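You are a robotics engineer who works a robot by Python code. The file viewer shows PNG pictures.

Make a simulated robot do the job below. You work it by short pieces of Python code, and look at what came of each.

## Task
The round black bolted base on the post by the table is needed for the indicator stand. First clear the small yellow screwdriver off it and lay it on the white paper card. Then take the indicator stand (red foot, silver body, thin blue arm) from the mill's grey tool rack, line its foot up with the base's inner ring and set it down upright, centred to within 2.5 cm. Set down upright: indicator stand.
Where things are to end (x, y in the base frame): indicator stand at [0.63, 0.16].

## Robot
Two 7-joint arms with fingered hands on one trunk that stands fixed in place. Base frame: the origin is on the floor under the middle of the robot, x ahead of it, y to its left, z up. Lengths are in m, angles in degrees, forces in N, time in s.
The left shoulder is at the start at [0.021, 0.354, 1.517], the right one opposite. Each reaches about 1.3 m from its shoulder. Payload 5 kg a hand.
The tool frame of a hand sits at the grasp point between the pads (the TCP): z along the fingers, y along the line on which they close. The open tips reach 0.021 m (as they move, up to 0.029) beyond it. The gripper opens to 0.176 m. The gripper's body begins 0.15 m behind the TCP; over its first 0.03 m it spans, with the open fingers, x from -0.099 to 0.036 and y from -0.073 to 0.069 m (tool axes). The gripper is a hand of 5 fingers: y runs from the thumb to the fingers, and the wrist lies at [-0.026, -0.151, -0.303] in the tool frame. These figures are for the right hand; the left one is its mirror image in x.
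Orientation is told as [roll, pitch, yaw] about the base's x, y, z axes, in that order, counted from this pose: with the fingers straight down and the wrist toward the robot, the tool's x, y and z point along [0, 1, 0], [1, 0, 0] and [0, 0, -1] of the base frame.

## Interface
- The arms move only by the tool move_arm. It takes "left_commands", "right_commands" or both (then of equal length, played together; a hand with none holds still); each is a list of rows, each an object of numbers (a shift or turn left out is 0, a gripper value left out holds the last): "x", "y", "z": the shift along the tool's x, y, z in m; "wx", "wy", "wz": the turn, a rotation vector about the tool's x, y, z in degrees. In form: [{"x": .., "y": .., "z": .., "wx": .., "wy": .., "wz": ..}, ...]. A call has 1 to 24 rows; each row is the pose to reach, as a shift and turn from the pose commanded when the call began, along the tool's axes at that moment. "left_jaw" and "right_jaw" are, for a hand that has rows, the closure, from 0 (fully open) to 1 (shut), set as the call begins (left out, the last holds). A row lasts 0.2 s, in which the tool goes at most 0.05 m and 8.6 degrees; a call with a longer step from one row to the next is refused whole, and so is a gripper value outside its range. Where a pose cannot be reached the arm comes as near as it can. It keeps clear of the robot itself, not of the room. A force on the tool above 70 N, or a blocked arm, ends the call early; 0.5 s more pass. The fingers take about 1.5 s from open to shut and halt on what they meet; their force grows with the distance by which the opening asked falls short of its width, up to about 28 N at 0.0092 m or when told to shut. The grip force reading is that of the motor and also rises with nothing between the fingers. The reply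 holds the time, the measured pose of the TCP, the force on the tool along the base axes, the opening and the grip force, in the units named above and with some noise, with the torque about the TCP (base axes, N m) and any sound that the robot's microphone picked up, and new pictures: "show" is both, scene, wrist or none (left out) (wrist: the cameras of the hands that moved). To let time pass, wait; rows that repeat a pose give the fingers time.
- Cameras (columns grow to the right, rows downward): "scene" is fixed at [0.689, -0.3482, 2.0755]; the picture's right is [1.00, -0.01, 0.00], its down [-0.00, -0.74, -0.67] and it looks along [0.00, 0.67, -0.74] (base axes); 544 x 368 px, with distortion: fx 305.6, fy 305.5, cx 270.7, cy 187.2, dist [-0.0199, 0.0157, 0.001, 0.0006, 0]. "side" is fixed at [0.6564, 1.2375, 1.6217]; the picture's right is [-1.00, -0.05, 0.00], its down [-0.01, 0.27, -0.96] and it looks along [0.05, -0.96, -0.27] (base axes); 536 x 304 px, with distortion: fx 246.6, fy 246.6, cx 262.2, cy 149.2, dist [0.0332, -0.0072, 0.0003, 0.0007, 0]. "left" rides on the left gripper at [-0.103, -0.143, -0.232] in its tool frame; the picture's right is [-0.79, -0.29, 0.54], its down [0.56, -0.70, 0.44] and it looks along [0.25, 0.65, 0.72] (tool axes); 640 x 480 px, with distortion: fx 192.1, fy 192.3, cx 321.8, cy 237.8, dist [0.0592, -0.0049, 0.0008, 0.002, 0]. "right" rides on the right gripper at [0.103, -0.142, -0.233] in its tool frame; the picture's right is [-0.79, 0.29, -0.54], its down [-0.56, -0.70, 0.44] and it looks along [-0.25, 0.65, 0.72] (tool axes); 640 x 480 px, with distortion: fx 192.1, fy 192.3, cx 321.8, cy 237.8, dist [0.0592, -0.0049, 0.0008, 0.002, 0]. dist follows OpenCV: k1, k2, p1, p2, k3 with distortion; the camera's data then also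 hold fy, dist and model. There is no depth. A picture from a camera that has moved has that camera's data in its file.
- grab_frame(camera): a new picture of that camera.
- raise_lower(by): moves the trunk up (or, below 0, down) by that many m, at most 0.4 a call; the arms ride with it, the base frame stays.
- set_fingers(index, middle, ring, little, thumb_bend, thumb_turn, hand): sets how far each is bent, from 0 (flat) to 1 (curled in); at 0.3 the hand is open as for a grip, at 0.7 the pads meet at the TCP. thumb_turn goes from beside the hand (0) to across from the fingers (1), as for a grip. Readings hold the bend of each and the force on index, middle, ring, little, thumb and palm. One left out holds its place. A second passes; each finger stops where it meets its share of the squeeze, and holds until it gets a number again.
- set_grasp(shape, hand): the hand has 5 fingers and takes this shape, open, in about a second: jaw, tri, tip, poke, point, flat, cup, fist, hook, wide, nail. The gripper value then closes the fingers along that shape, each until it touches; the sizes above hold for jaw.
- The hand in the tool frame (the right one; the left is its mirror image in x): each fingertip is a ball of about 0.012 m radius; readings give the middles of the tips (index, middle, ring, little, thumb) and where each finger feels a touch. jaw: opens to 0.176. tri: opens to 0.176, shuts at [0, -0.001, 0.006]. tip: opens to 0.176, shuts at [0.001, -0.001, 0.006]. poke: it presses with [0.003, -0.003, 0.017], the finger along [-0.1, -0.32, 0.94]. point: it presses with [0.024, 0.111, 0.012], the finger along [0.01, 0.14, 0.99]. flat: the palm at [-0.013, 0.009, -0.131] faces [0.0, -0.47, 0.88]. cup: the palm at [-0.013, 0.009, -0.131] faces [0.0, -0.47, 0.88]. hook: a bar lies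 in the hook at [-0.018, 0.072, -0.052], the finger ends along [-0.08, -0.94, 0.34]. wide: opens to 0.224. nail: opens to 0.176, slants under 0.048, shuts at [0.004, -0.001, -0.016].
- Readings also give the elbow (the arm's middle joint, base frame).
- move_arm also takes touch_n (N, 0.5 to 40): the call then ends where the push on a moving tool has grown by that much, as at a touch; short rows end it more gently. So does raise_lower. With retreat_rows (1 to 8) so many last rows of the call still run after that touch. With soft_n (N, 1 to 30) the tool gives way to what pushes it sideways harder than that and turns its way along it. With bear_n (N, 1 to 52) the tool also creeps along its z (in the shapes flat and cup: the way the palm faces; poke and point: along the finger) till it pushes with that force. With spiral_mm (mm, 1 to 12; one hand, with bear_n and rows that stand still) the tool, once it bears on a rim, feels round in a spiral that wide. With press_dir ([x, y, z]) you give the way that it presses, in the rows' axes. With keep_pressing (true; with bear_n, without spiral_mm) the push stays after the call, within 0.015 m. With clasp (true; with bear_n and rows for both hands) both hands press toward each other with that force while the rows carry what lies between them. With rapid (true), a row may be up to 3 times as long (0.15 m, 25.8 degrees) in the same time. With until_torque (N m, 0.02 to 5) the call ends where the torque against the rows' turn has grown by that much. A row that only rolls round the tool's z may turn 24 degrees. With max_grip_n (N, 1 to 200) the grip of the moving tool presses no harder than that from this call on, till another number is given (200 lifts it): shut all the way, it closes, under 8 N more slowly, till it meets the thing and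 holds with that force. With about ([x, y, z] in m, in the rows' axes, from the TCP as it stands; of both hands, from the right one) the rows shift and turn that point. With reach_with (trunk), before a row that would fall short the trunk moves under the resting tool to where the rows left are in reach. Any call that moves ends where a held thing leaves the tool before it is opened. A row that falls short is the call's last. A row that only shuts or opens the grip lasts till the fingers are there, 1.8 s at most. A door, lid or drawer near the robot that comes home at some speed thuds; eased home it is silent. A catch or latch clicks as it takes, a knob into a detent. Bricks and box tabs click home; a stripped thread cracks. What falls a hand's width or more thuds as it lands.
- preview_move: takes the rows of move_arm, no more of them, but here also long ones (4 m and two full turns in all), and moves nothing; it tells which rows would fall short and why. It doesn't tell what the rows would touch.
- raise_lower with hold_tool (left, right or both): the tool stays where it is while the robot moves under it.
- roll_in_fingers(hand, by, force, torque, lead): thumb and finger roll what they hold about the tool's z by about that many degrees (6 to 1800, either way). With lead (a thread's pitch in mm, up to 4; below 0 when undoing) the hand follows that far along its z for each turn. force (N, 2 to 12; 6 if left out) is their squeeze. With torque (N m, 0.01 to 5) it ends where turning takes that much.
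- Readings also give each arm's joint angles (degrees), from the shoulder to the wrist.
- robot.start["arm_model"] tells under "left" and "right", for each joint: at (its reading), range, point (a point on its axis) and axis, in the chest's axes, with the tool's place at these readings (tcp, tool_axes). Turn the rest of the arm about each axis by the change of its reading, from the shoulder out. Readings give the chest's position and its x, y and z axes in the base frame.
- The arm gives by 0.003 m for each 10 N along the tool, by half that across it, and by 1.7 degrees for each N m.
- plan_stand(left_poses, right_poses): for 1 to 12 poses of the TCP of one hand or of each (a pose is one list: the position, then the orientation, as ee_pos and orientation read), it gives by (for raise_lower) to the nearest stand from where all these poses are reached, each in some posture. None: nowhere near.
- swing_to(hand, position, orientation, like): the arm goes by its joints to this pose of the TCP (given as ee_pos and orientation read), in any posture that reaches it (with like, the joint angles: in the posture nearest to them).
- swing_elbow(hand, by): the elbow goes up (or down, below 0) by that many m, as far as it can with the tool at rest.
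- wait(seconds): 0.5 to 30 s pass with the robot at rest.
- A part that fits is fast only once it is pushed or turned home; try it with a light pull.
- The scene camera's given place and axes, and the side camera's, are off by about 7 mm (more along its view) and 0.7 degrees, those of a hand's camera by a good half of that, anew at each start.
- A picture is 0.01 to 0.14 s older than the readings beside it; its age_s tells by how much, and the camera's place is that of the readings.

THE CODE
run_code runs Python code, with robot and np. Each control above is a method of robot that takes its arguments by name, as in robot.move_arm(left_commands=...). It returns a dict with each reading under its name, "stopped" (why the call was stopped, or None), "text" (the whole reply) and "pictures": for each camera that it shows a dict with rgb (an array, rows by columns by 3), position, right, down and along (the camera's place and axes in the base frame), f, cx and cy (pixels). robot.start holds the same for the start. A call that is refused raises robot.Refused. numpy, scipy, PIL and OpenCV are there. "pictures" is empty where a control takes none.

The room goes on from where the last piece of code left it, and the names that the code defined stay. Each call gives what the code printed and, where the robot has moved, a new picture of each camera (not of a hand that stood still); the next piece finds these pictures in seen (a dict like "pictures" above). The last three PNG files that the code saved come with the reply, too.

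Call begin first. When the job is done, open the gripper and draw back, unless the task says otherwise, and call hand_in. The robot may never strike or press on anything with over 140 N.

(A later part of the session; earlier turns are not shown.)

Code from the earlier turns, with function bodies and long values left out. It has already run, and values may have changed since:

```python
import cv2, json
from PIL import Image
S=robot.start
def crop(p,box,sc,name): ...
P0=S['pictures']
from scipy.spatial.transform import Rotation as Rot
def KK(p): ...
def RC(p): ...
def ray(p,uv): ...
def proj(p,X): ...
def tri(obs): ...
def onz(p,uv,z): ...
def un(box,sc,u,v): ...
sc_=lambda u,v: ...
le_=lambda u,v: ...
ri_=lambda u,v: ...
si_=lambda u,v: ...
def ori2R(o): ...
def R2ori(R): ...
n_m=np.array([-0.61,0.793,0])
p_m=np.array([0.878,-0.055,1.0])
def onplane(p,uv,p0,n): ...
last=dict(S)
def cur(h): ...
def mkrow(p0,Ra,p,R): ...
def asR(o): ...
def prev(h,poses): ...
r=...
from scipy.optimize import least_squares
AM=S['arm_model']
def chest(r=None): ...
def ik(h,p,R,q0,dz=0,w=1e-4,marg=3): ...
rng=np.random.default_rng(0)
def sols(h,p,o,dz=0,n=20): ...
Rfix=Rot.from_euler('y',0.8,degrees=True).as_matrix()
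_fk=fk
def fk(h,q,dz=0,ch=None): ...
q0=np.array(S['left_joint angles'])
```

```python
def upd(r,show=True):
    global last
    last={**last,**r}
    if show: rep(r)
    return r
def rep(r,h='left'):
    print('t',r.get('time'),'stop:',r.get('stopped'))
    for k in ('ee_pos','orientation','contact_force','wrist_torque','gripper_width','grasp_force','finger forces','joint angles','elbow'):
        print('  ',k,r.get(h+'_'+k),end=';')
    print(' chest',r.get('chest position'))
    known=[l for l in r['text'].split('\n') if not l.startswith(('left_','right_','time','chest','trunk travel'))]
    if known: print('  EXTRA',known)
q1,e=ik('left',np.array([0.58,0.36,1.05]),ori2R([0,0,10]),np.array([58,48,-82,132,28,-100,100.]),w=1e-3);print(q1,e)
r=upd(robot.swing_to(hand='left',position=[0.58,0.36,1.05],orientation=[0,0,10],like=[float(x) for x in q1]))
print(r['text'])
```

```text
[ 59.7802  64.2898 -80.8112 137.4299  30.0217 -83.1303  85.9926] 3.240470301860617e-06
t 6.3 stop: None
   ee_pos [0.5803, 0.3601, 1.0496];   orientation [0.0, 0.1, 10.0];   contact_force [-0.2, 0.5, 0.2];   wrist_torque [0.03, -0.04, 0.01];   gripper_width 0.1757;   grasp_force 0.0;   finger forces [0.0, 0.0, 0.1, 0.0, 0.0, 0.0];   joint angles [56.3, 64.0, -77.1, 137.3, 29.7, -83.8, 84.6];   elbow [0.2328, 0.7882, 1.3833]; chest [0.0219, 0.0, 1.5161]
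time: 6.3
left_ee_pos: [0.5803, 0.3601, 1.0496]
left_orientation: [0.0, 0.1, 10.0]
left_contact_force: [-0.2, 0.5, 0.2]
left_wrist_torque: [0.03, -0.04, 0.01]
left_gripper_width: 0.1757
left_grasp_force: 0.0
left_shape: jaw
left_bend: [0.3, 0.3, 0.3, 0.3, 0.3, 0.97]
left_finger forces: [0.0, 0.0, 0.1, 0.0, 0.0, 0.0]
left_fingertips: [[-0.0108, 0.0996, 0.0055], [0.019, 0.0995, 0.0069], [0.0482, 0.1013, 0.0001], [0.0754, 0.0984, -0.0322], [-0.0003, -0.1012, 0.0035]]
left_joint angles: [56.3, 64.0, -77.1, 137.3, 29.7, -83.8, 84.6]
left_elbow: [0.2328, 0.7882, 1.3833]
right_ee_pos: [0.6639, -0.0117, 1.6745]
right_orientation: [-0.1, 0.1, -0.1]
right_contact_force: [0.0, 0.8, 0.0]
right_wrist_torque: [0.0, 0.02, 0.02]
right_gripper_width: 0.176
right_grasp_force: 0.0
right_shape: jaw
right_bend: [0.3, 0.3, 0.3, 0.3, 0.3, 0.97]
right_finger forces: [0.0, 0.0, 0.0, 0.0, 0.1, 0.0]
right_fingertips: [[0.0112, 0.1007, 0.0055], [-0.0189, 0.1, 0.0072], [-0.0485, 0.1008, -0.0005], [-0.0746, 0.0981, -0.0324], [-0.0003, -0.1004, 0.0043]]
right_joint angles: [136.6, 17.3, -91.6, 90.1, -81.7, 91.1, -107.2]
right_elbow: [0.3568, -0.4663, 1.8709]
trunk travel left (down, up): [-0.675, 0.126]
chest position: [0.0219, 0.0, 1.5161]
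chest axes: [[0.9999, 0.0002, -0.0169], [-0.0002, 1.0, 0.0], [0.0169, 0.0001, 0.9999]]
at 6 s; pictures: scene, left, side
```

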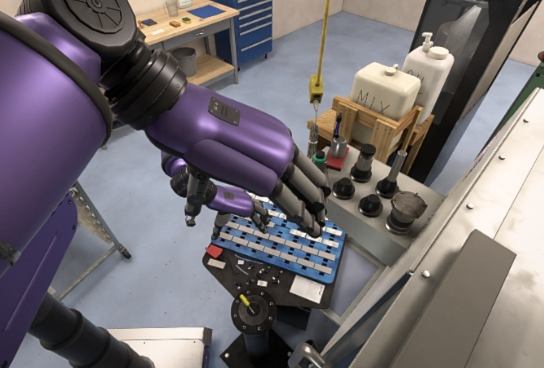

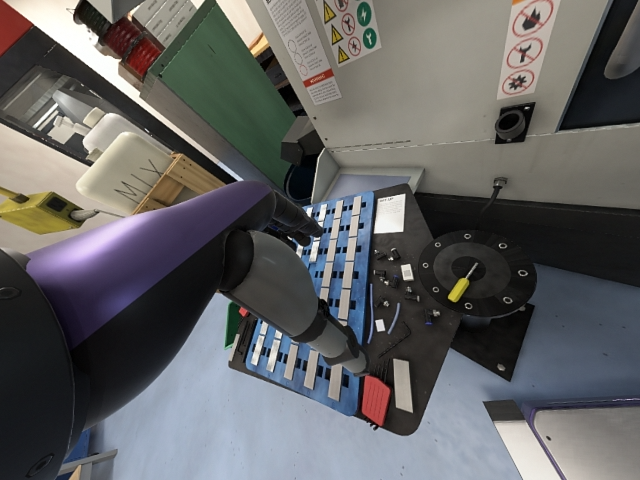

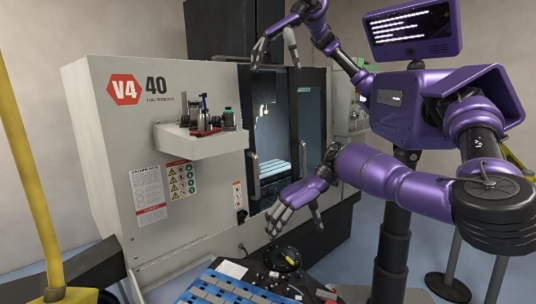

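```python
V={}
V['a']=seen['left']
def goto(p,o=None,h='left',step=0.035,astep=6,jaw=None,hold=0,show=True,**kw):
    p0,Ra=cur(h);p=np.array(p,float);R=Ra if o is None else asR(o)
    w=Rot.from_matrix(Ra.T@R).as_rotvec()
    n=int(max(1,np.ceil(np.linalg.norm(p-p0)/step),np.ceil(np.degrees(np.linalg.norm(w))/astep)))
    if n+hold>24:
        s=(24-hold)/n*0.99
        r=goto(p0+(p-p0)*s,Ra@Rot.from_rotvec(w*s).as_matrix(),h,step,astep,jaw,0,False,**kw)
        if r['stopped']: rep(r,h); return r
        return goto(p,R,h,step,astep,jaw,hold,show,**kw)
    rows=[mkrow(p0,Ra,p0+(p-p0)*i/n,Ra@Rot.from_rotvec(w*i/n).as_matrix()) for i in range(1,n+1)]
    rows+= [rows[-1]]*hold
    a={h+'_commands':rows,**kw}
    if jaw is not None: a[h+'_jaw']=jaw
    r=robot.move_arm(**a);upd(r,False)
    if show: rep(r,h)
    return r
def grab(c): return robot.grab_frame(camera=c)['pictures'][c]
r=upd(robot.set_grasp(shape='nail',hand='left'));print(r['left_fingertips'],r['left_bend'])
prev('left',[([0.58,0.28,0.92],[0,0,20]),([0.583,0.195,0.9],[0,0,35]),([0.583,0.195,0.76],[0,0,35]),([0.583,0.195,0.85],[0,0,35]),([0.86,0.25,0.85],[0,0,35]),([0.86,0.25,0.74],[0,0,35])])
goto([0.58,0.28,0.90],[0,0,15],jaw=0.6)
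print(last['left_fingertips'],last['left_bend'])
V['b']=grab('left')
crop(V['b'],(340,160,620,400),4,'a.png')
crop(V['a'],(360,180,560,340),5,'b.png')
```

```text
t 7.2 stop: None
   ee_pos [0.5802, 0.3602, 1.05];   orientation [0.1, 0.2, 10.1];   contact_force [-0.1, -0.3, 0.0];   wrist_torque [0.05, -0.01, -0.01];   gripper_width 0.1676;   grasp_force 0.0;   finger forces [0.0, 0.1, 0.1, 0.1, 0.0, 0.0];   joint angles [56.4, 63.9, -77.1, 137.3, 29.8, -84.1, 84.6];   elbow [0.2321, 0.786, 1.3837]; chest [0.0219, -0.0001, 1.5161]
[[-0.001, 0.0989, 0.0054], [0.0163, -0.0054, -0.0815], [0.0425, -0.0119, -0.09], [0.0639, -0.0148, -0.1028], [-0.0003, -0.1012, 0.0035]] [0.31, 0.92, 0.93, 0.94, 0.31, 0.97]
every row is in reach
left fingertips at the last pose, as now bent (base frame): [[0.943, 0.305, 0.736], [0.846, 0.258, 0.823], [0.825, 0.277, 0.832], [0.811, 0.292, 0.844], [0.777, 0.191, 0.737]]
t 9.2 stop: None
   ee_pos [0.5826, 0.2795, 0.8983];   orientation [0.0, 0.0, 14.6];   contact_force [0.0, -0.9, -0.3];   wrist_torque [0.03, -0.05, -0.01];   gripper_width 0.0734;   grasp_force 8.8;   finger forces [0.0, 0.1, 0.0, 0.0, 0.0, 0.0];   joint angles [46.6, 48.6, -84.2, 125.3, 13.1, -86.6, 94.9];   elbow [0.28, 0.7047, 1.2761]; chest [0.0221, 0.0002, 1.5168]
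  EXTRA ["left joints allow a turn about the tool's z of: [70.0, -80.0]"]
[[-0.0011, 0.0421, 0.0046], [0.0153, -0.0064, -0.0839], [0.0448, -0.0128, -0.0977], [0.0644, -0.0145, -0.1092], [-0.0001, -0.0507, 0.0051]] [0.57, 0.94, 0.96, 0.97, 0.52, 1.0]
at 9 s; pictures: scene, left, side, a.png, b.png
```

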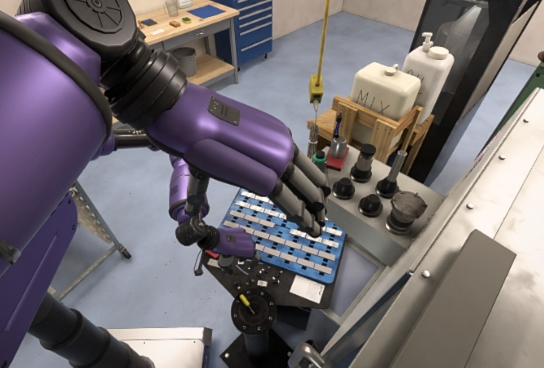

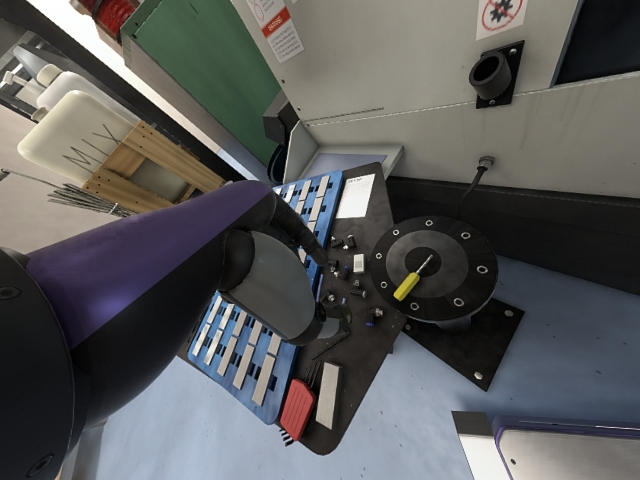

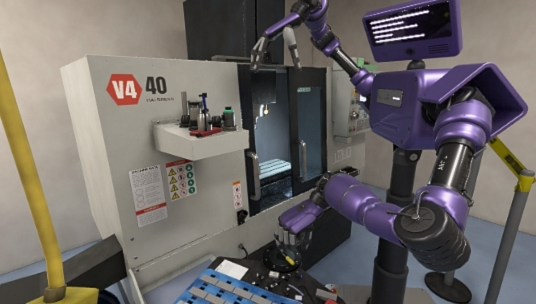

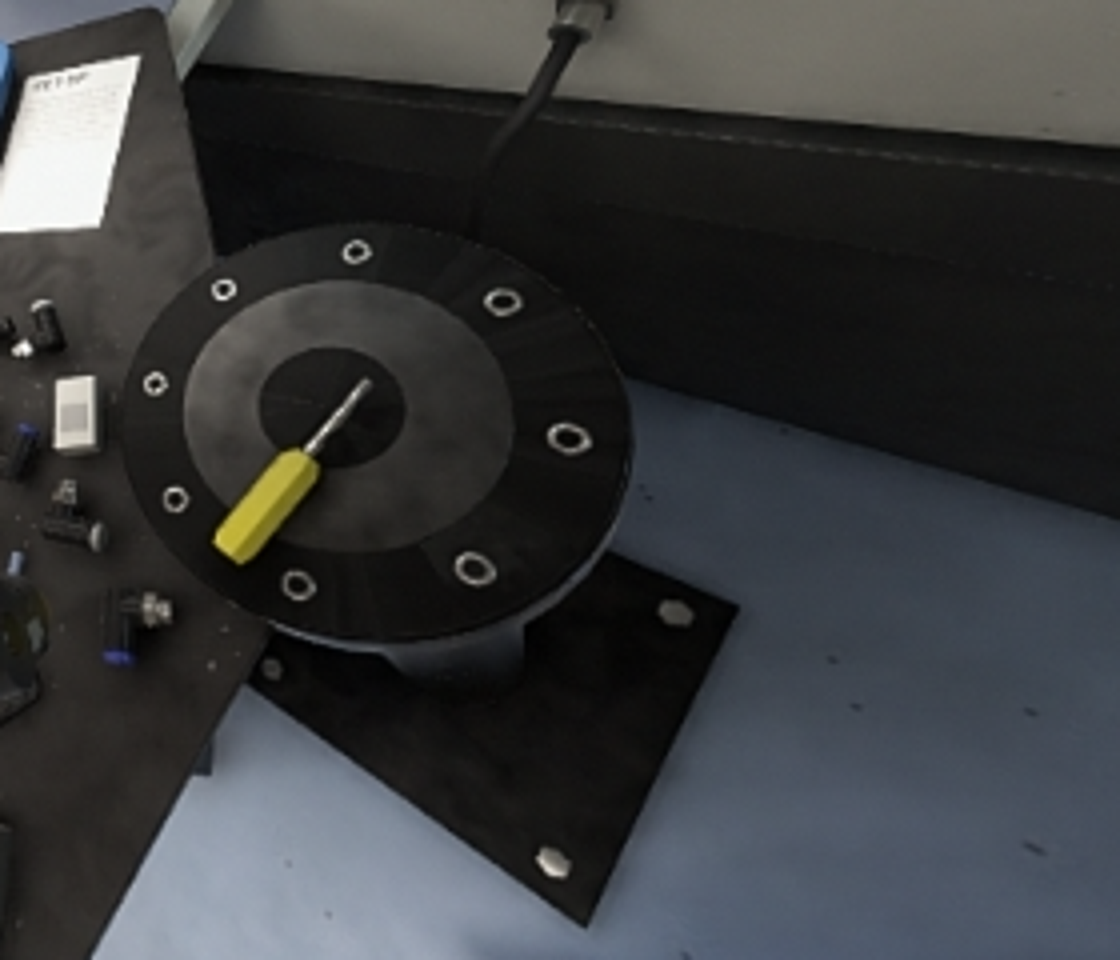

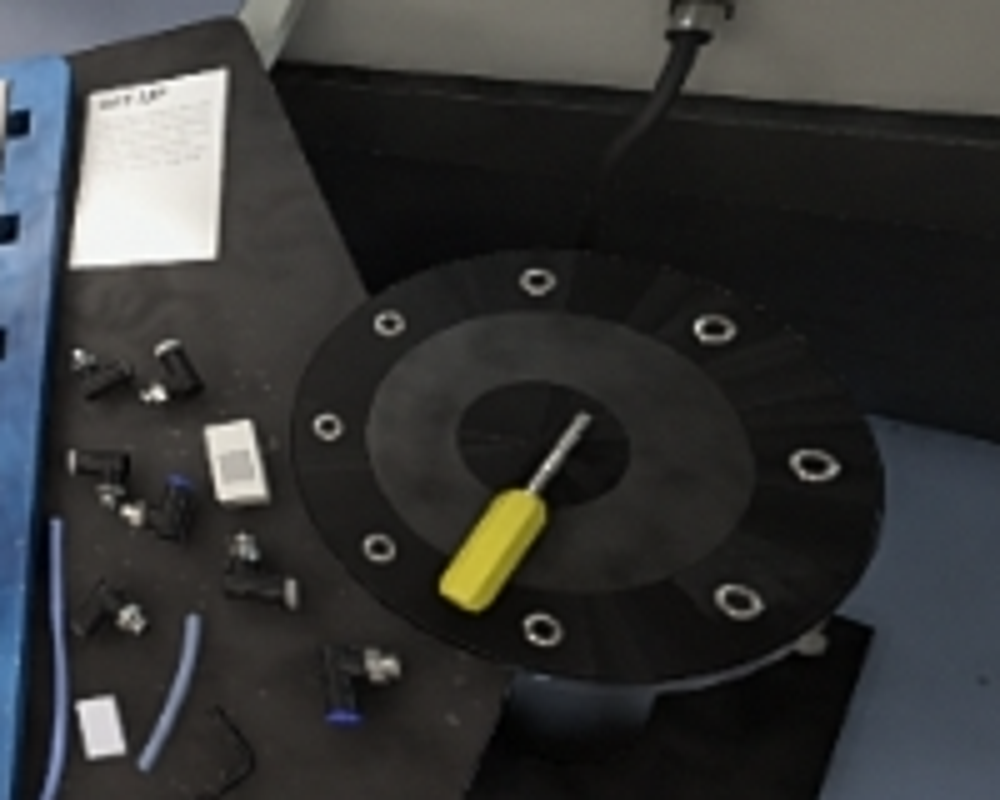

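```python
goto([0.70,0.30,0.88],[0,0,5],hold=2)
V['c']=grab('left')
goto([0.583,0.195,0.86],[0,0,35],hold=2)
V['d']=grab('left')
crop(V['c'],(320,180,600,420),4,'a.png')
crop(V['d'],(280,180,560,420),4,'b.png')
```

```text
t 10.7 stop: None
   ee_pos [0.6971, 0.2997, 0.8836];   orientation [-0.2, -0.2, 5.3];   contact_force [0.0, 0.2, 0.2];   wrist_torque [-0.02, -0.09, 0.03];   gripper_width 0.071;   grasp_force 0.1;   finger forces [0.0, 0.1, 0.0, 0.1, 0.0, 0.0];   joint angles [52.9, 48.6, -84.0, 111.3, 20.6, -68.5, 81.2];   elbow [0.3083, 0.7037, 1.3028]; chest [0.0219, 0.0002, 1.5165]
  EXTRA ["left joints allow a turn about the tool's z of: [50.0, -110.0]"]
t 12.5 stop: None
   ee_pos [0.5847, 0.1965, 0.8601];   orientation [0.3, -0.2, 35.0];   contact_force [-0.8, -0.6, 0.5];   wrist_torque [0.02, 0.01, 0.06];   gripper_width 0.071;   grasp_force 0.2;   finger forces [0.0, 0.0, 0.0, 0.1, 0.0, 0.0];   joint angles [43.5, 31.1, -82.8, 114.4, 11.7, -105.1, 111.1];   elbow [0.3277, 0.5798, 1.1979]; chest [0.0225, -0.0002, 1.5165]
  EXTRA ["left joints allow a turn about the tool's z of: [100.0, -60.0]"]
at 12 s; pictures: scene, left, side, a.png, b.png
```

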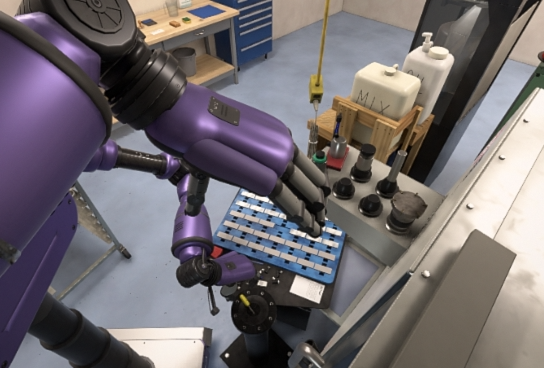

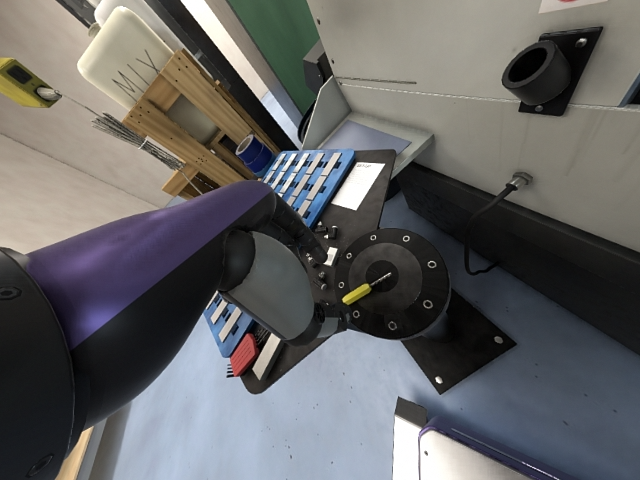

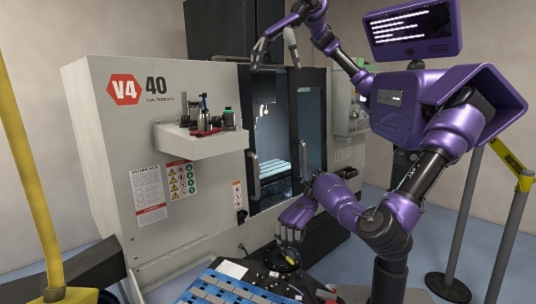

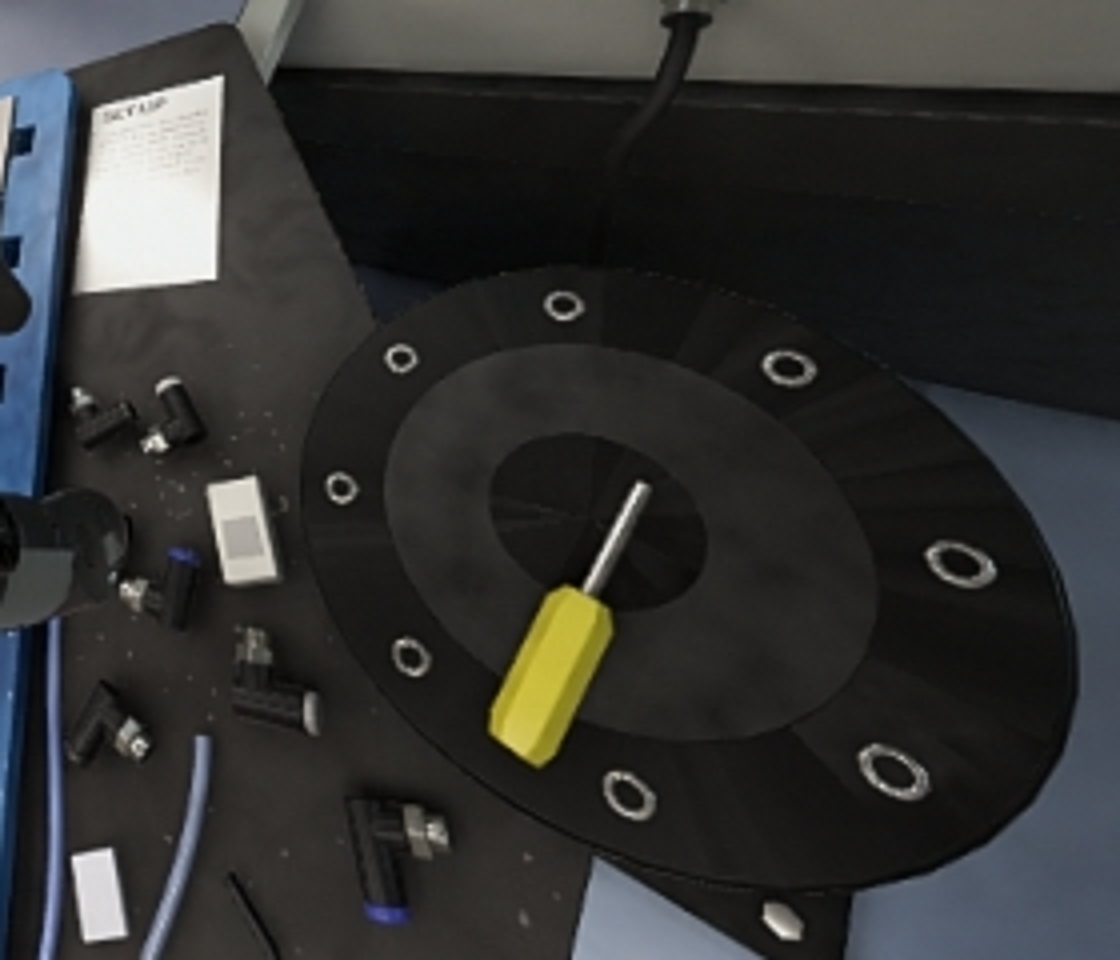

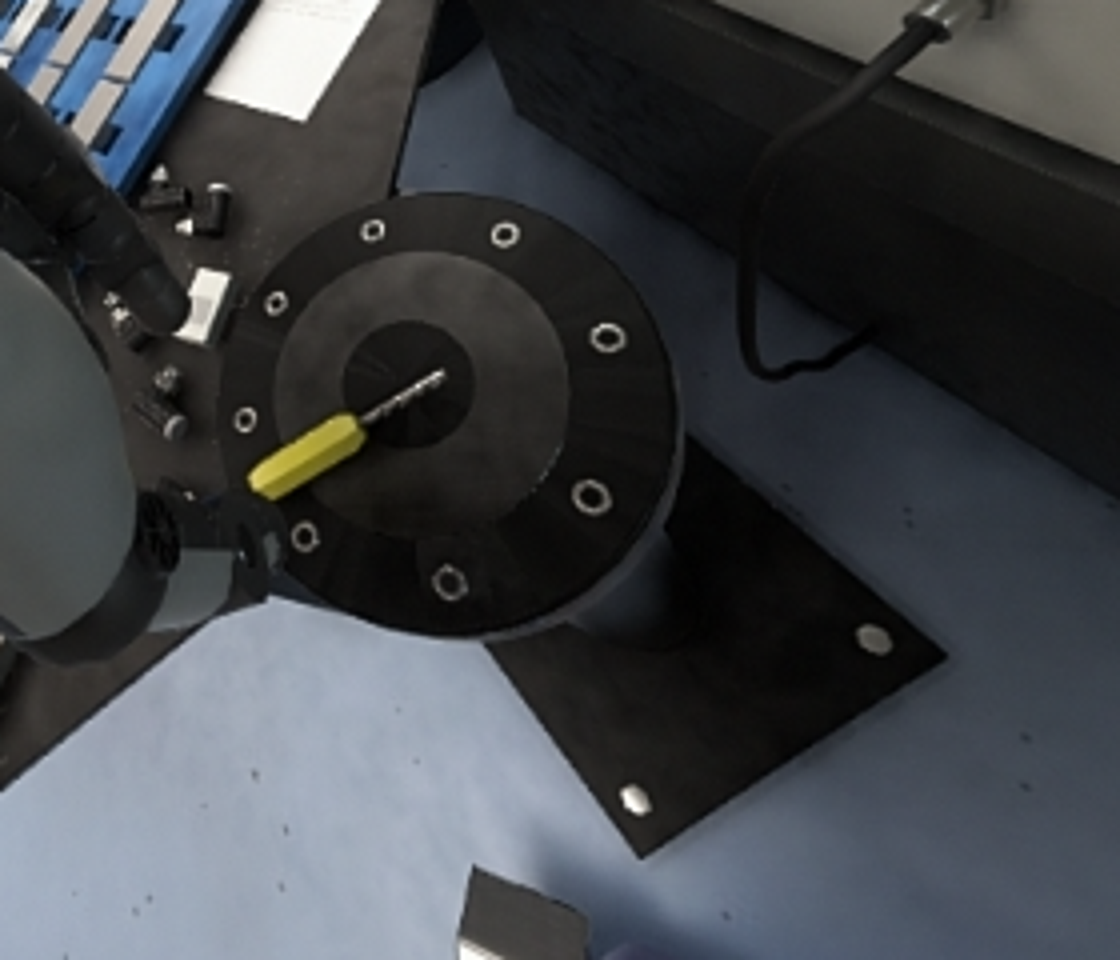

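```python
A_=lambda u,v:(V['a'],un((360,180),5,u,v))
B_=lambda u,v:(V['b'],un((340,160),4,u,v))
C_=lambda u,v:(V['c'],un((320,180),4,u,v))
D_=lambda u,v:(V['d'],un((280,180),4,u,v))
OB={
'b1':[A_(537,281),B_(356,251),C_(563,305),D_(505,234),le_(589,804)],
'b2':[A_(714,328),B_(502,301),C_(789,368),D_(607,337),le_(669,820)],
'b3':[A_(814,465),B_(569,438),C_(960,564),D_(591,497),le_(728,868)],
'b4':[A_(739,601),B_(474,568),C_(894,771),D_(449,582),le_(720,920)],
'b5':[A_(542,629),B_(298,585),C_(629,795),D_(305,537),le_(648,938)],
'b6':[A_(379,547),B_(175,498),C_(411,657),D_(245,419),le_(565,914)],
'b7':[A_(327,426),B_(155,383),C_(341,488),D_(276,302),le_(520,866)],
'b8':[A_(389,322),B_(224,289),C_(400,358),D_(372,230),le_(531,823)],
'tip':[A_(585,415),B_(367,382),C_(643,485),D_(443,374)],
'neck':[A_(532,492),B_(307,453),C_(588,594),D_(361,421)],
'c1':[A_(71,268),C_(74,293),D_(205,94),le_(356,806)],
'c2':[A_(217,259),B_(101,227),C_(217,279),D_(304,121),le_(429,798)],
'c3':[A_(227,69),B_(140,56),C_(223,75),le_(399,717)],
'c4':[A_(89,92),B_(28,76),C_(93,108),le_(332,728)],
'pl1':[B_(739,606),D_(946,656)],
'pl2':[B_(586,926),D_(641,858)],
'pb1':[B_(675,612),D_(873,639),A_(808,641),C_(782,919)],
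'pb2':[B_(553,862),D_(635,800)],
}
for k,v in OB.items(): print(k,*tri(v))
def corr(p,x):
    q=dict(p);R=RC(p);q['position']=np.array(p['position'])+R.T@x[:3]
    R2=Rot.from_rotvec(x[3:6]).as_matrix()@R;q['right'],q['down'],q['along']=R2;return q
def BA(OB):
    ks=list(OB);X0=np.array([tri(OB[k])[0] for k in ks])
    def f(x):
        X=x[6:].reshape(-1,3);res=[x[:3]/0.003,x[3:6]/np.radians(0.3)]
        for k,Xk in zip(ks,X):
            for p,uv in OB[k]: res.append((proj(corr(p,x),Xk)[0]-uv)/0.5)
        return np.concatenate(res)
    s=least_squares(f,np.r_[np.zeros(6),X0.ravel()],loss='soft_l1',x_scale=1e-3)
    print('mount',s.x[:3],np.degrees(s.x[3:6]),'rms px',0.5*np.sqrt(np.mean(s.fun[6:]**2)))
    return s.x[:6],dict(zip(ks,s.x[6:].reshape(-1,3)))
mx,X=BA(OB)
for k in X: print(k,X[k])
bc=np.mean([X['b%d'%i] for i in range(1,9)],0);print('base centre',bc,[round(np.linalg.norm(X['b%d'%i]-bc),4) for i in range(1,9)])
cc=np.mean([X['c%d'%i] for i in range(1,5)],0);print('card',cc)
def ymask(p):
    h=cv2.cvtColor(np.asarray(p['rgb']).astype(np.uint8),cv2.COLOR_RGB2HSV)
    return (h[...,0]>22)&(h[...,0]<38)&(h[...,1]>120)&(h[...,2]>80)
obs=[]
for k in 'abcd':
    m=ymask(V[k]);m[:250]=0;m[:,:330]=0
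    yy,xx=np.nonzero(m);obs.append((corr(V[k],mx),(xx.mean(),yy.mean())))
hc,e=tri(obs);print('handle centre',hc,e)
for k in 'abcd':
    m=ymask(V[k]);m[:250]=0;m[:,:330]=0
    yy,xx=np.nonzero(m);Pp=np.array([onz(corr(V[k],mx),(x,y),hc[2]) for x,y in zip(xx,yy)])[:,:2]
    u,s,vt=np.linalg.svd(Pp-Pp.mean(0),full_matrices=False);t=(Pp-Pp.mean(0))@vt.T
    print(k,Pp.mean(0),np.degrees(np.arctan2(vt[0,1],vt[0,0])),np.ptp(t,axis=0))
```

```text
b1 [0.6981 0.1142 0.7509] [0.0005 0.0001 0.0011 0.0016 0.0011]
b2 [0.6494 0.0743 0.7509] [0.001  0.0001 0.0016 0.0016 0.0016]
b3 [0.5865 0.0801 0.75  ] [0.0007 0.0003 0.0014 0.0015 0.0012]
b4 [0.5465 0.1287 0.7502] [0.0008 0.     0.0014 0.0016 0.0013]
b5 [0.5526 0.1914 0.75  ] [0.0008 0.0003 0.0014 0.0011 0.0007]
b6 [0.6014 0.2316 0.7508] [0.001  0.0001 0.0015 0.0013 0.0011]
b7 [0.6645 0.2255 0.7509] [0.0005 0.0004 0.0018 0.0015 0.0004]
b8 [0.704  0.1769 0.7522] [0.001  0.0007 0.0012 0.0011 0.0003]
tip [0.6275 0.1336 0.7607] [0.0007 0.001  0.001  0.0012]
neck [0.603  0.1674 0.7613] [0.0007 0.0007 0.0018 0.0019]
c1 [0.8255 0.316  0.7396] [0.0013 0.0002 0.0003 0.0014]
c2 [0.7894 0.235  0.7377] [0.0009 0.0007 0.0006 0.0016 0.0009]
c3 [0.9164 0.1769 0.739 ] [0.0014 0.001  0.0007 0.001 ]
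c4 [0.9523 0.2587 0.7425] [0.0022 0.0009 0.001  0.0012]
pl1 [ 0.6252 -0.0847  0.0116] [0.0008 0.0008]
pl2 [0.3876 0.1533 0.0044] [0.0007 0.0007]
pb1 [0.5303 0.1002 0.792 ] [0.0184 0.0923 0.0272 0.0753]
pb2 [0.4339 0.1551 0.0132] [0.0003 0.0003]
mount [-0.0043 -0.0008  0.0041] [ 0.0984 -0.1147 -0.0011] rms px 6.62490319648967
b1 [0.6994 0.1185 0.7525]
b2 [0.6507 0.0789 0.7531]
b3 [0.5882 0.0846 0.7524]
b4 [0.5485 0.1329 0.7531]
b5 [0.5545 0.1953 0.752 ]
b6 [0.603  0.2353 0.7528]
b7 [0.6657 0.2294 0.7522]
b8 [0.7052 0.1811 0.7534]
tip [0.6294 0.1381 0.7613]
neck [0.6049 0.1718 0.7618]
c1 [0.8264 0.3194 0.7405]
c2 [0.7902 0.2387 0.7391]
c3 [0.9174 0.1808 0.7399]
c4 [0.9535 0.2625 0.7424]
pl1 [ 0.6245 -0.0799  0.0199]
pl2 [0.3884 0.1562 0.0104]
pb1 [ 0.6271 -0.0347  0.0104]
pb2 [0.4345 0.1582 0.0174]
base centre [0.6269 0.157  0.7527] [np.float64(0.0821), np.float64(0.0817), np.float64(0.082), np.float64(0.082), np.float64(0.082), np.float64(0.0818), np.float64(0.0821), np.float64(0.0819)]
card [0.8719 0.2504 0.7405]
handle centre [0.5874 0.1957 0.7606] [0.0005 0.0003 0.0003 0.0002]
a [0.588  0.1956] 126.09599360541701 [0.0585 0.0185]
b [0.5873 0.196 ] 126.27842540693325 [0.0569 0.0186]
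c [0.5873 0.1958] 126.19552209385607 [0.0581 0.0185]
d [0.5874 0.1957] 125.44559701043458 [0.0579 0.0185]
at 12 s; pictures: none, as the robot has not moved
```

```python
OB['pb1']=OB['pb1'][:2]
mx,X=BA(OB)
bc=np.mean([X['b%d'%i] for i in range(1,9)],0);print('base centre',bc)
cc=np.mean([X['c%d'%i] for i in range(1,5)],0);print('card',cc,X['tip'],X['neck'])
def ycent(p,box=(250,480,300,640)):
    m=ymask(p);mm=np.zeros_like(m);mm[box[0]:box[1],box[2]:box[3]]=True
    yy,xx=np.nonzero(m&mm);return (xx.mean(),yy.mean())
hc,e=tri([(corr(V[k],mx),ycent(V[k])) for k in 'abcd']);print('handle centre',hc,e)
goto([hc[0]+0.002,hc[1]-0.003,0.80],[0,0,36],jaw=0.82,hold=4,step=0.02)
print(last['left_fingertips'],last['left_bend'])
V['e']=grab('left')
def mark(p,box,sc,name,pts=(),lines=()):
    im=cv2.resize(np.asarray(p['rgb']).astype(np.uint8)[box[1]:box[3],box[0]:box[2]],None,fx=sc,fy=sc,interpolation=cv2.INTER_CUBIC)
    f=lambda X:tuple(int(round(v)) for v in ((proj(p,X)[0]-np.array(box[:2])+.5)*sc-.5))
    for Xp in pts: cv2.circle(im,f(Xp),4,(255,0,255),1)
    for a,b in lines: cv2.line(im,f(a),f(b),(0,255,255),1)
    Image.fromarray(im).save(name)
def tips(h='left'):
    p,R=cur(h);return np.array(last[h+'_fingertips'])@R.T+p
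mark(corr(V['e'],mx),(270,210,430,360),6,'a.png',pts=[hc,tips()[0],tips()[4]])
print(tips())
```

```text
mount [-0.0044 -0.0007  0.004 ] [ 0.0878 -0.1183 -0.0083] rms px 0.19881485742036054
base centre [0.6268 0.1571 0.7528]
card [0.8718 0.2504 0.7406] [0.6293 0.1381 0.7614] [0.6048 0.1719 0.7618]
handle centre [0.5874 0.1958 0.7607] [0.0005 0.0003 0.0004 0.0002]
t 14.5 stop: None
   ee_pos [0.5895, 0.1927, 0.7993];   orientation [-0.2, 0.1, 36.1];   contact_force [0.4, 0.1, -0.6];   wrist_torque [-0.01, -0.03, 0.0];   gripper_width 0.0325;   grasp_force 0.1;   finger forces [0.0, 0.1, 0.0, 0.0, 0.0, 0.1];   joint angles [40.7, 29.6, -84.1, 107.8, 8.9, -99.8, 112.8];   elbow [0.3181, 0.5679, 1.1738]; chest [0.0218, 0.0008, 1.516]
  EXTRA ["left joints allow a turn about the tool's z of: [110.0, -60.0]"]
[[-0.0025, 0.0283, -0.0151], [0.0148, -0.0068, -0.0824], [0.0428, -0.0116, -0.0969], [0.0635, -0.0147, -0.1074], [-0.0026, -0.0291, -0.0159]] [0.71, 0.93, 0.95, 0.96, 0.36, 1.0]
[[0.6138 0.2074 0.8144]
 [0.5752 0.201  0.8817]
 [0.5548 0.2208 0.8961]
 [0.5401 0.2358 0.9065]
 [0.5675 0.1735 0.8153]]
at 15 s; pictures: scene, left, side, a.png
```

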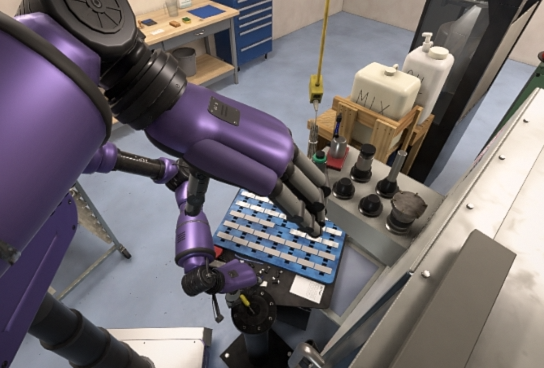

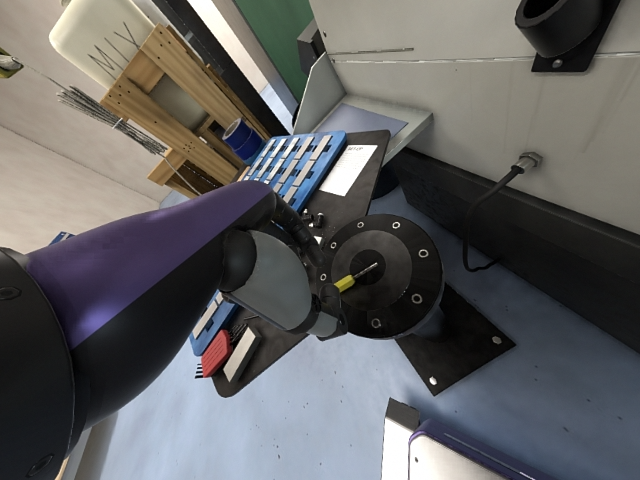

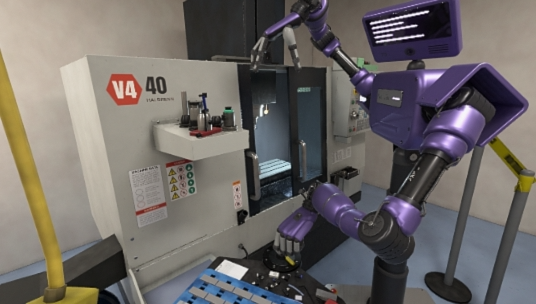

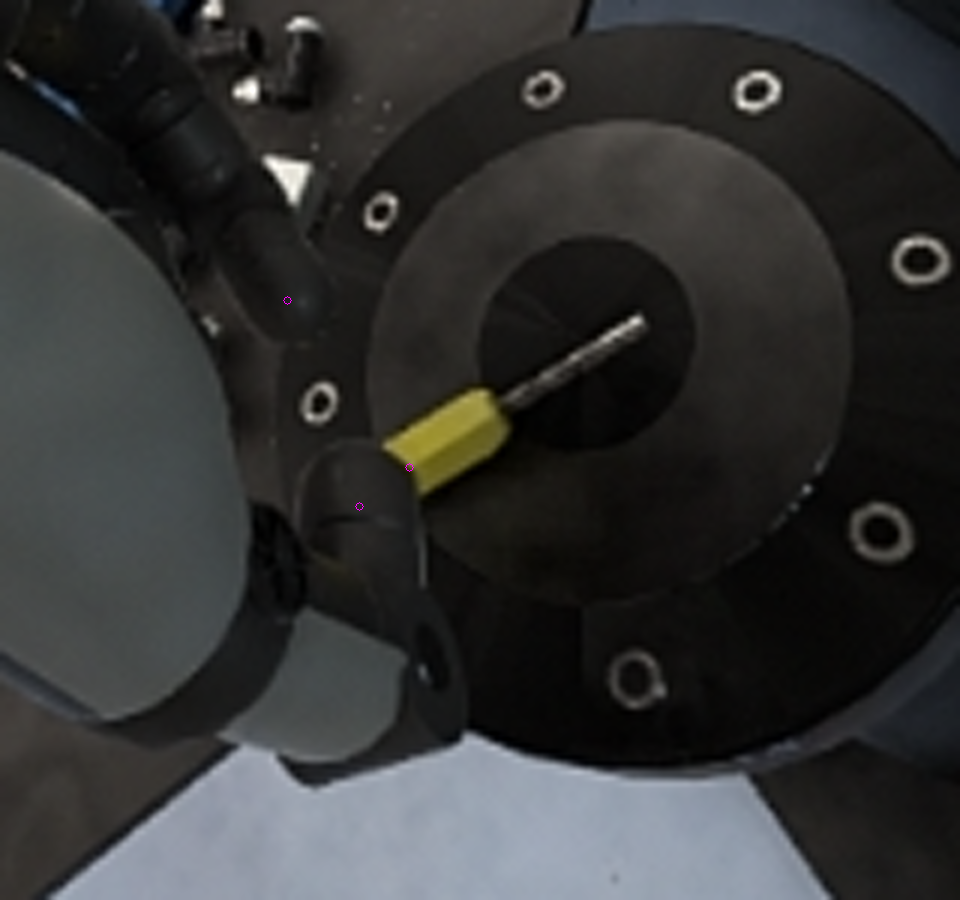

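```python
goto([0.589,0.1938,0.772],[0,0,36],step=0.01,touch_n=4)
goto([0.589,0.1938,0.744],[0,0,36],step=0.003,touch_n=2.5)
print(last['left_fingertips'],tips()[[0,4]])
V['f']=grab('left')
mark(corr(V['f'],mx),(270,210,430,360),6,'a.png',pts=[hc,tips()[0],tips()[4]])
```

```text
t 16.0 stop: None
   ee_pos [0.5892, 0.1935, 0.7719];   orientation [0.0, 0.3, 36.1];   contact_force [-0.2, 0.0, 0.4];   wrist_torque [-0.02, -0.02, -0.02];   gripper_width 0.0324;   grasp_force 0.0;   finger forces [0.0, 0.1, 0.0, 0.0, 0.0, 0.0];   joint angles [39.7, 28.8, -85.0, 104.7, 7.7, -97.3, 113.6];   elbow [0.3137, 0.5629, 1.1677]; chest [0.0215, -0.0008, 1.5183]
  EXTRA ["left joints allow a turn about the tool's z of: [110.0, -70.0]"]
t 18.3 stop: stopped in row 9 (left hand): the force on the tool changed by as much as was asked; the commanded pose now lies on the row's line, as far along as the tool got
   ee_pos [0.5866, 0.1933, 0.7516];   orientation [-0.1, 0.2, 36.1];   contact_force [-0.1, 0.4, 0.8];   wrist_torque [0.0, -0.03, 0.0];   gripper_width 0.0314;   grasp_force 0.1;   finger forces [0.7, 0.0, 0.0, 0.1, 0.0, 0.1];   joint angles [39.0, 28.4, -85.8, 102.8, 6.9, -95.6, 114.4];   elbow [0.3085, 0.5609, 1.1638]; chest [0.0214, -0.0008, 1.5179]
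  EXTRA ["left joints allow a turn about the tool's z of: [110.0, -70.0]", "stopped in row 9 (left hand): the force on the tool changed by as much as was asked; the commanded pose now lies on the row's line, as far along as the tool got"]
[[-0.004, 0.0292, -0.0135], [0.0148, -0.0068, -0.0824], [0.0428, -0.0116, -0.0969], [0.0635, -0.0147, -0.1074], [-0.0026, -0.0291, -0.0159]] [[0.6126 0.2073 0.765 ]
 [0.5646 0.1741 0.7676]]
at 18 s; pictures: scene, left, side, a.png
```

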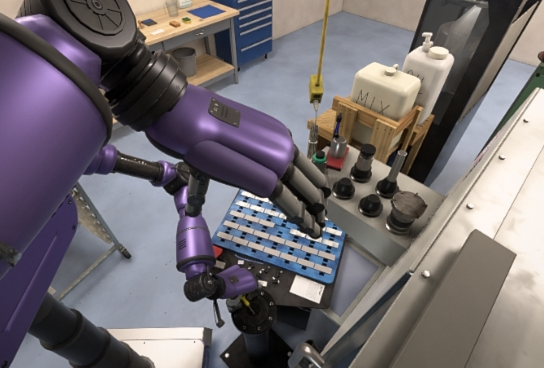

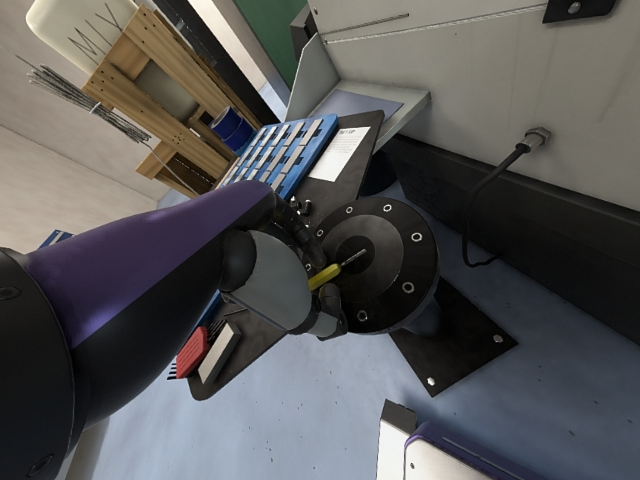

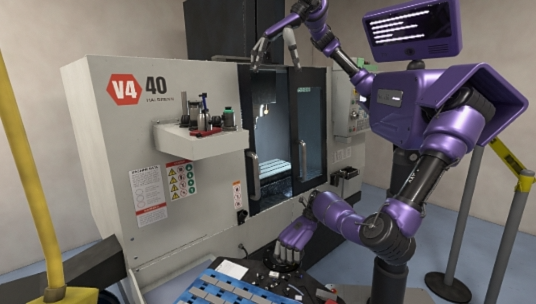

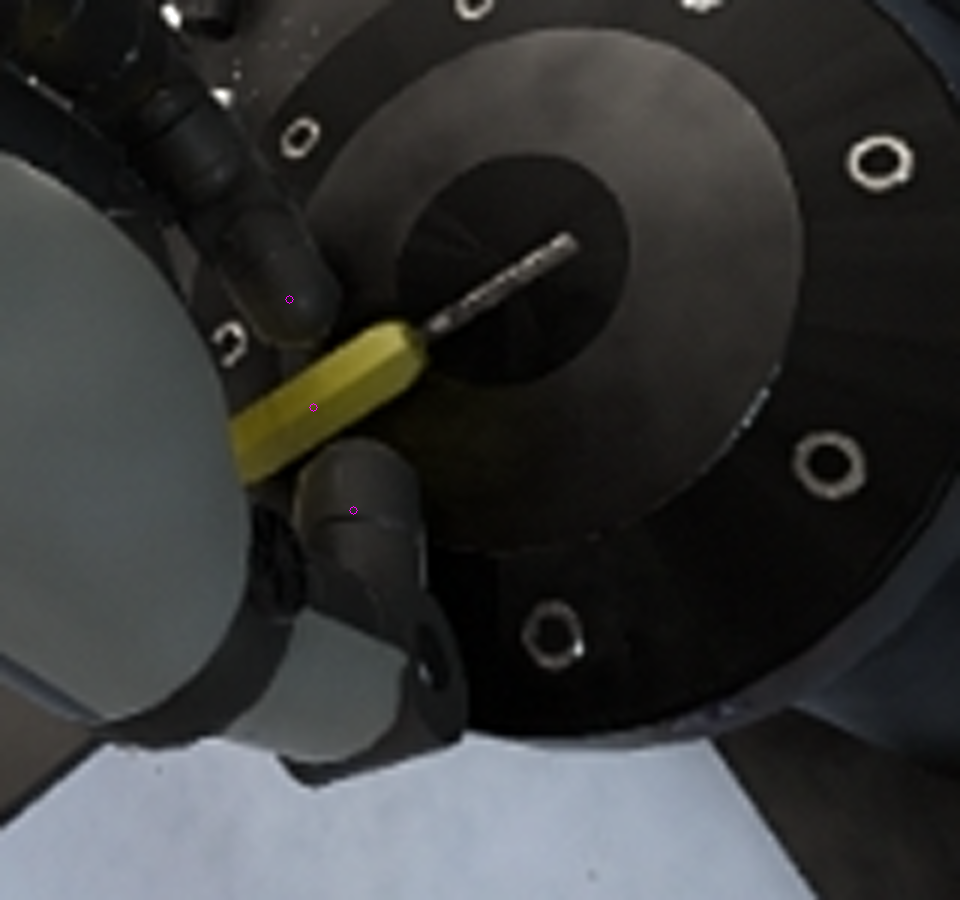

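```python
Z=dict(x=0,y=0,z=0)
r=upd(robot.move_arm(left_commands=[Z]*4,bear_n=3))
print(last['left_fingertips'],tips()[[0,4]])
r=upd(robot.move_arm(left_commands=[Z]*8,bear_n=3,left_jaw=1.0,max_grip_n=5))
print(last['left_fingertips'],tips()[[0,4]])
V['g']=grab('left')
mark(corr(V['g'],mx),(270,210,430,360),6,'a.png',pts=[hc,tips()[0],tips()[4]])
```

```text
t 19.3 stop: None
   ee_pos [0.5862, 0.1933, 0.7507];   orientation [-0.1, 0.1, 36.1];   contact_force [-0.4, 1.1, 2.9];   wrist_torque [0.01, -0.1, 0.03];   gripper_width 0.0317;   grasp_force 0.0;   finger forces [2.6, 0.0, 0.0, 0.0, 0.1, 0.0];   joint angles [39.0, 28.4, -85.8, 102.7, 6.8, -95.6, 114.3];   elbow [0.3132, 0.5594, 1.1637]; chest [0.0213, -0.0008, 1.5179]
  EXTRA ["left joints allow a turn about the tool's z of: [110.0, -70.0]"]
[[-0.0027, 0.0279, -0.016], [0.0148, -0.0068, -0.0824], [0.0428, -0.0116, -0.0969], [0.0635, -0.0147, -0.1074], [-0.0026, -0.0291, -0.0159]] [[0.6103 0.2076 0.7667]
 [0.5642 0.1741 0.7667]]
t 22.1 stop: None
   ee_pos [0.5864, 0.1933, 0.7506];   orientation [-0.1, 0.2, 36.1];   contact_force [2.2, 0.6, 5.0];   wrist_torque [-0.04, -0.07, 0.0];   gripper_width 0.0108;   grasp_force 4.9;   finger forces [9.0, 0.0, 0.1, 0.0, 4.6, 0.0];   joint angles [39.0, 28.4, -85.8, 102.7, 6.8, -95.5, 114.3];   elbow [0.3132, 0.5594, 1.1637]; chest [0.0213, -0.0008, 1.5179]
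  EXTRA ["left joints allow a turn about the tool's z of: [110.0, -70.0]"]
[[-0.0047, 0.017, -0.0159], [0.0154, -0.0051, -0.0994], [0.044, -0.0093, -0.1111], [0.0647, -0.0107, -0.1208], [-0.0029, -0.0213, -0.0172]] [[0.6029 0.1996 0.7664]
 [0.5709 0.1785 0.7679]]
at 22 s; pictures: scene, left, side, a.png
```

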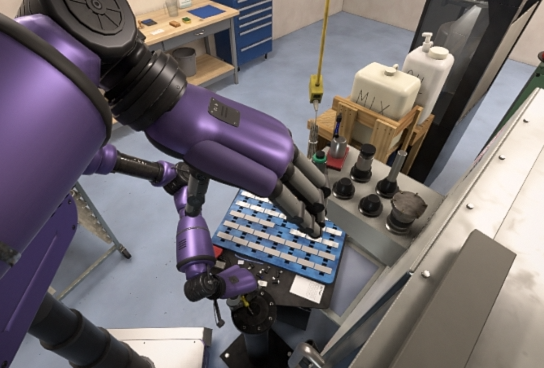

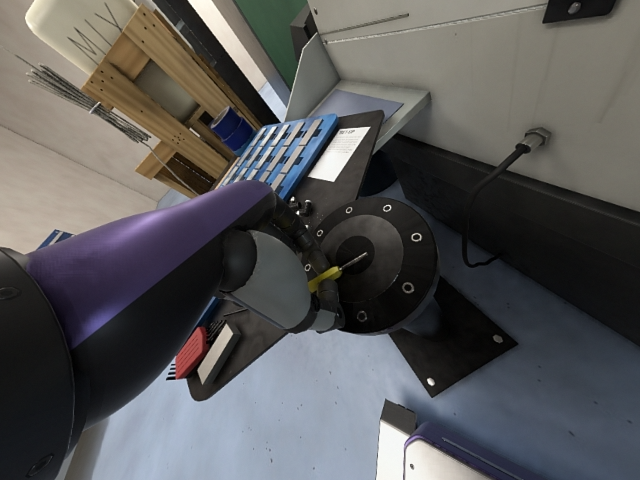

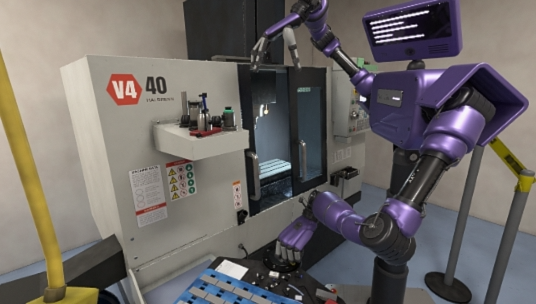

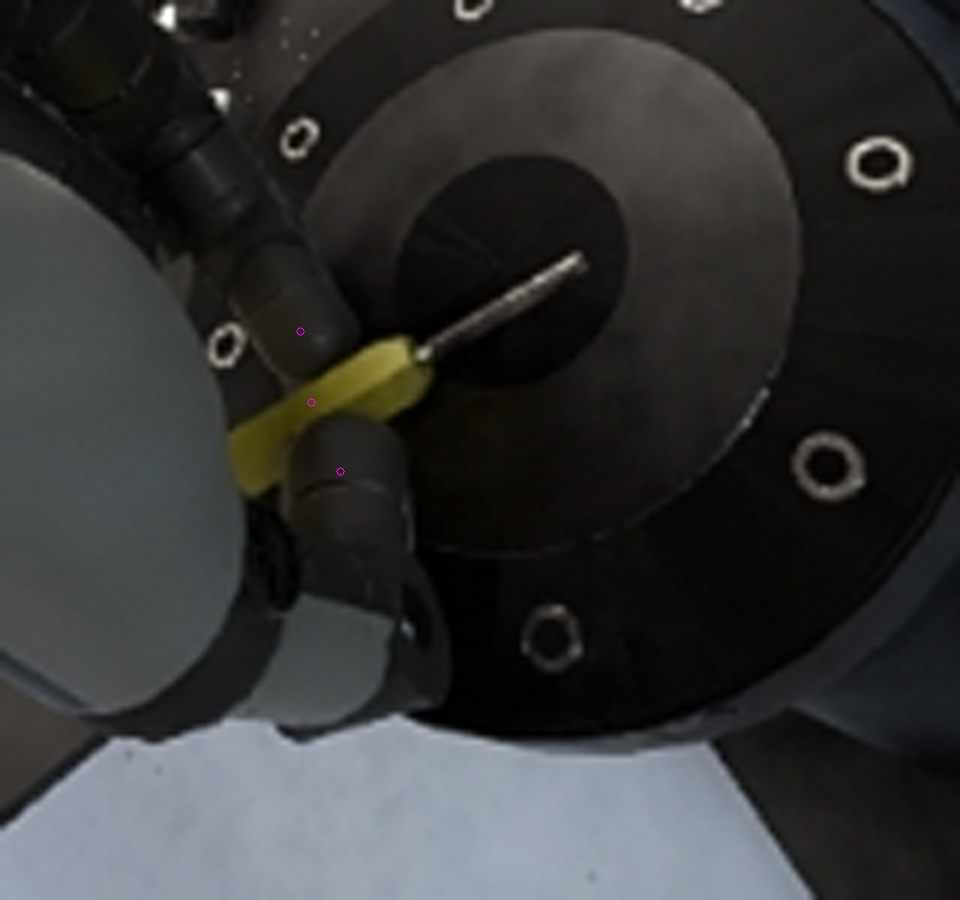

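```python
r=upd(robot.move_arm(left_commands=[dict(z=-0.004),dict(z=-0.01),dict(z=-0.016),dict(z=-0.016),dict(z=-0.016)]))
print(last['left_fingertips'],tips()[[0,4]])
V['h']=grab('left')
mark(corr(V['h'],mx),(270,210,430,360),6,'a.png',pts=[hc,tips()[0],tips()[4]])
```

```text
t 23.2 stop: None
   ee_pos [0.587, 0.1949, 0.7639];   orientation [-0.1, 0.2, 36.1];   contact_force [0.1, 0.1, -0.9];   wrist_torque [0.05, 0.0, 0.01];   gripper_width 0.0104;   grasp_force 5.1;   finger forces [4.1, 0.0, 0.0, 0.1, 4.1, 0.0];   joint angles [39.2, 28.9, -85.1, 104.5, 7.2, -96.9, 113.7];   elbow [0.3118, 0.5615, 1.1662]; chest [0.0215, -0.0008, 1.5179]
  EXTRA ["left joints allow a turn about the tool's z of: [110.0, -70.0]"]
[[-0.0053, 0.0166, -0.0143], [0.0154, -0.0051, -0.0994], [0.044, -0.0093, -0.1111], [0.0647, -0.0107, -0.1208], [-0.0029, -0.0213, -0.0172]] [[0.6036 0.2004 0.7782]
 [0.5715 0.1801 0.7812]]
at 23 s; pictures: scene, left, side, a.png
```

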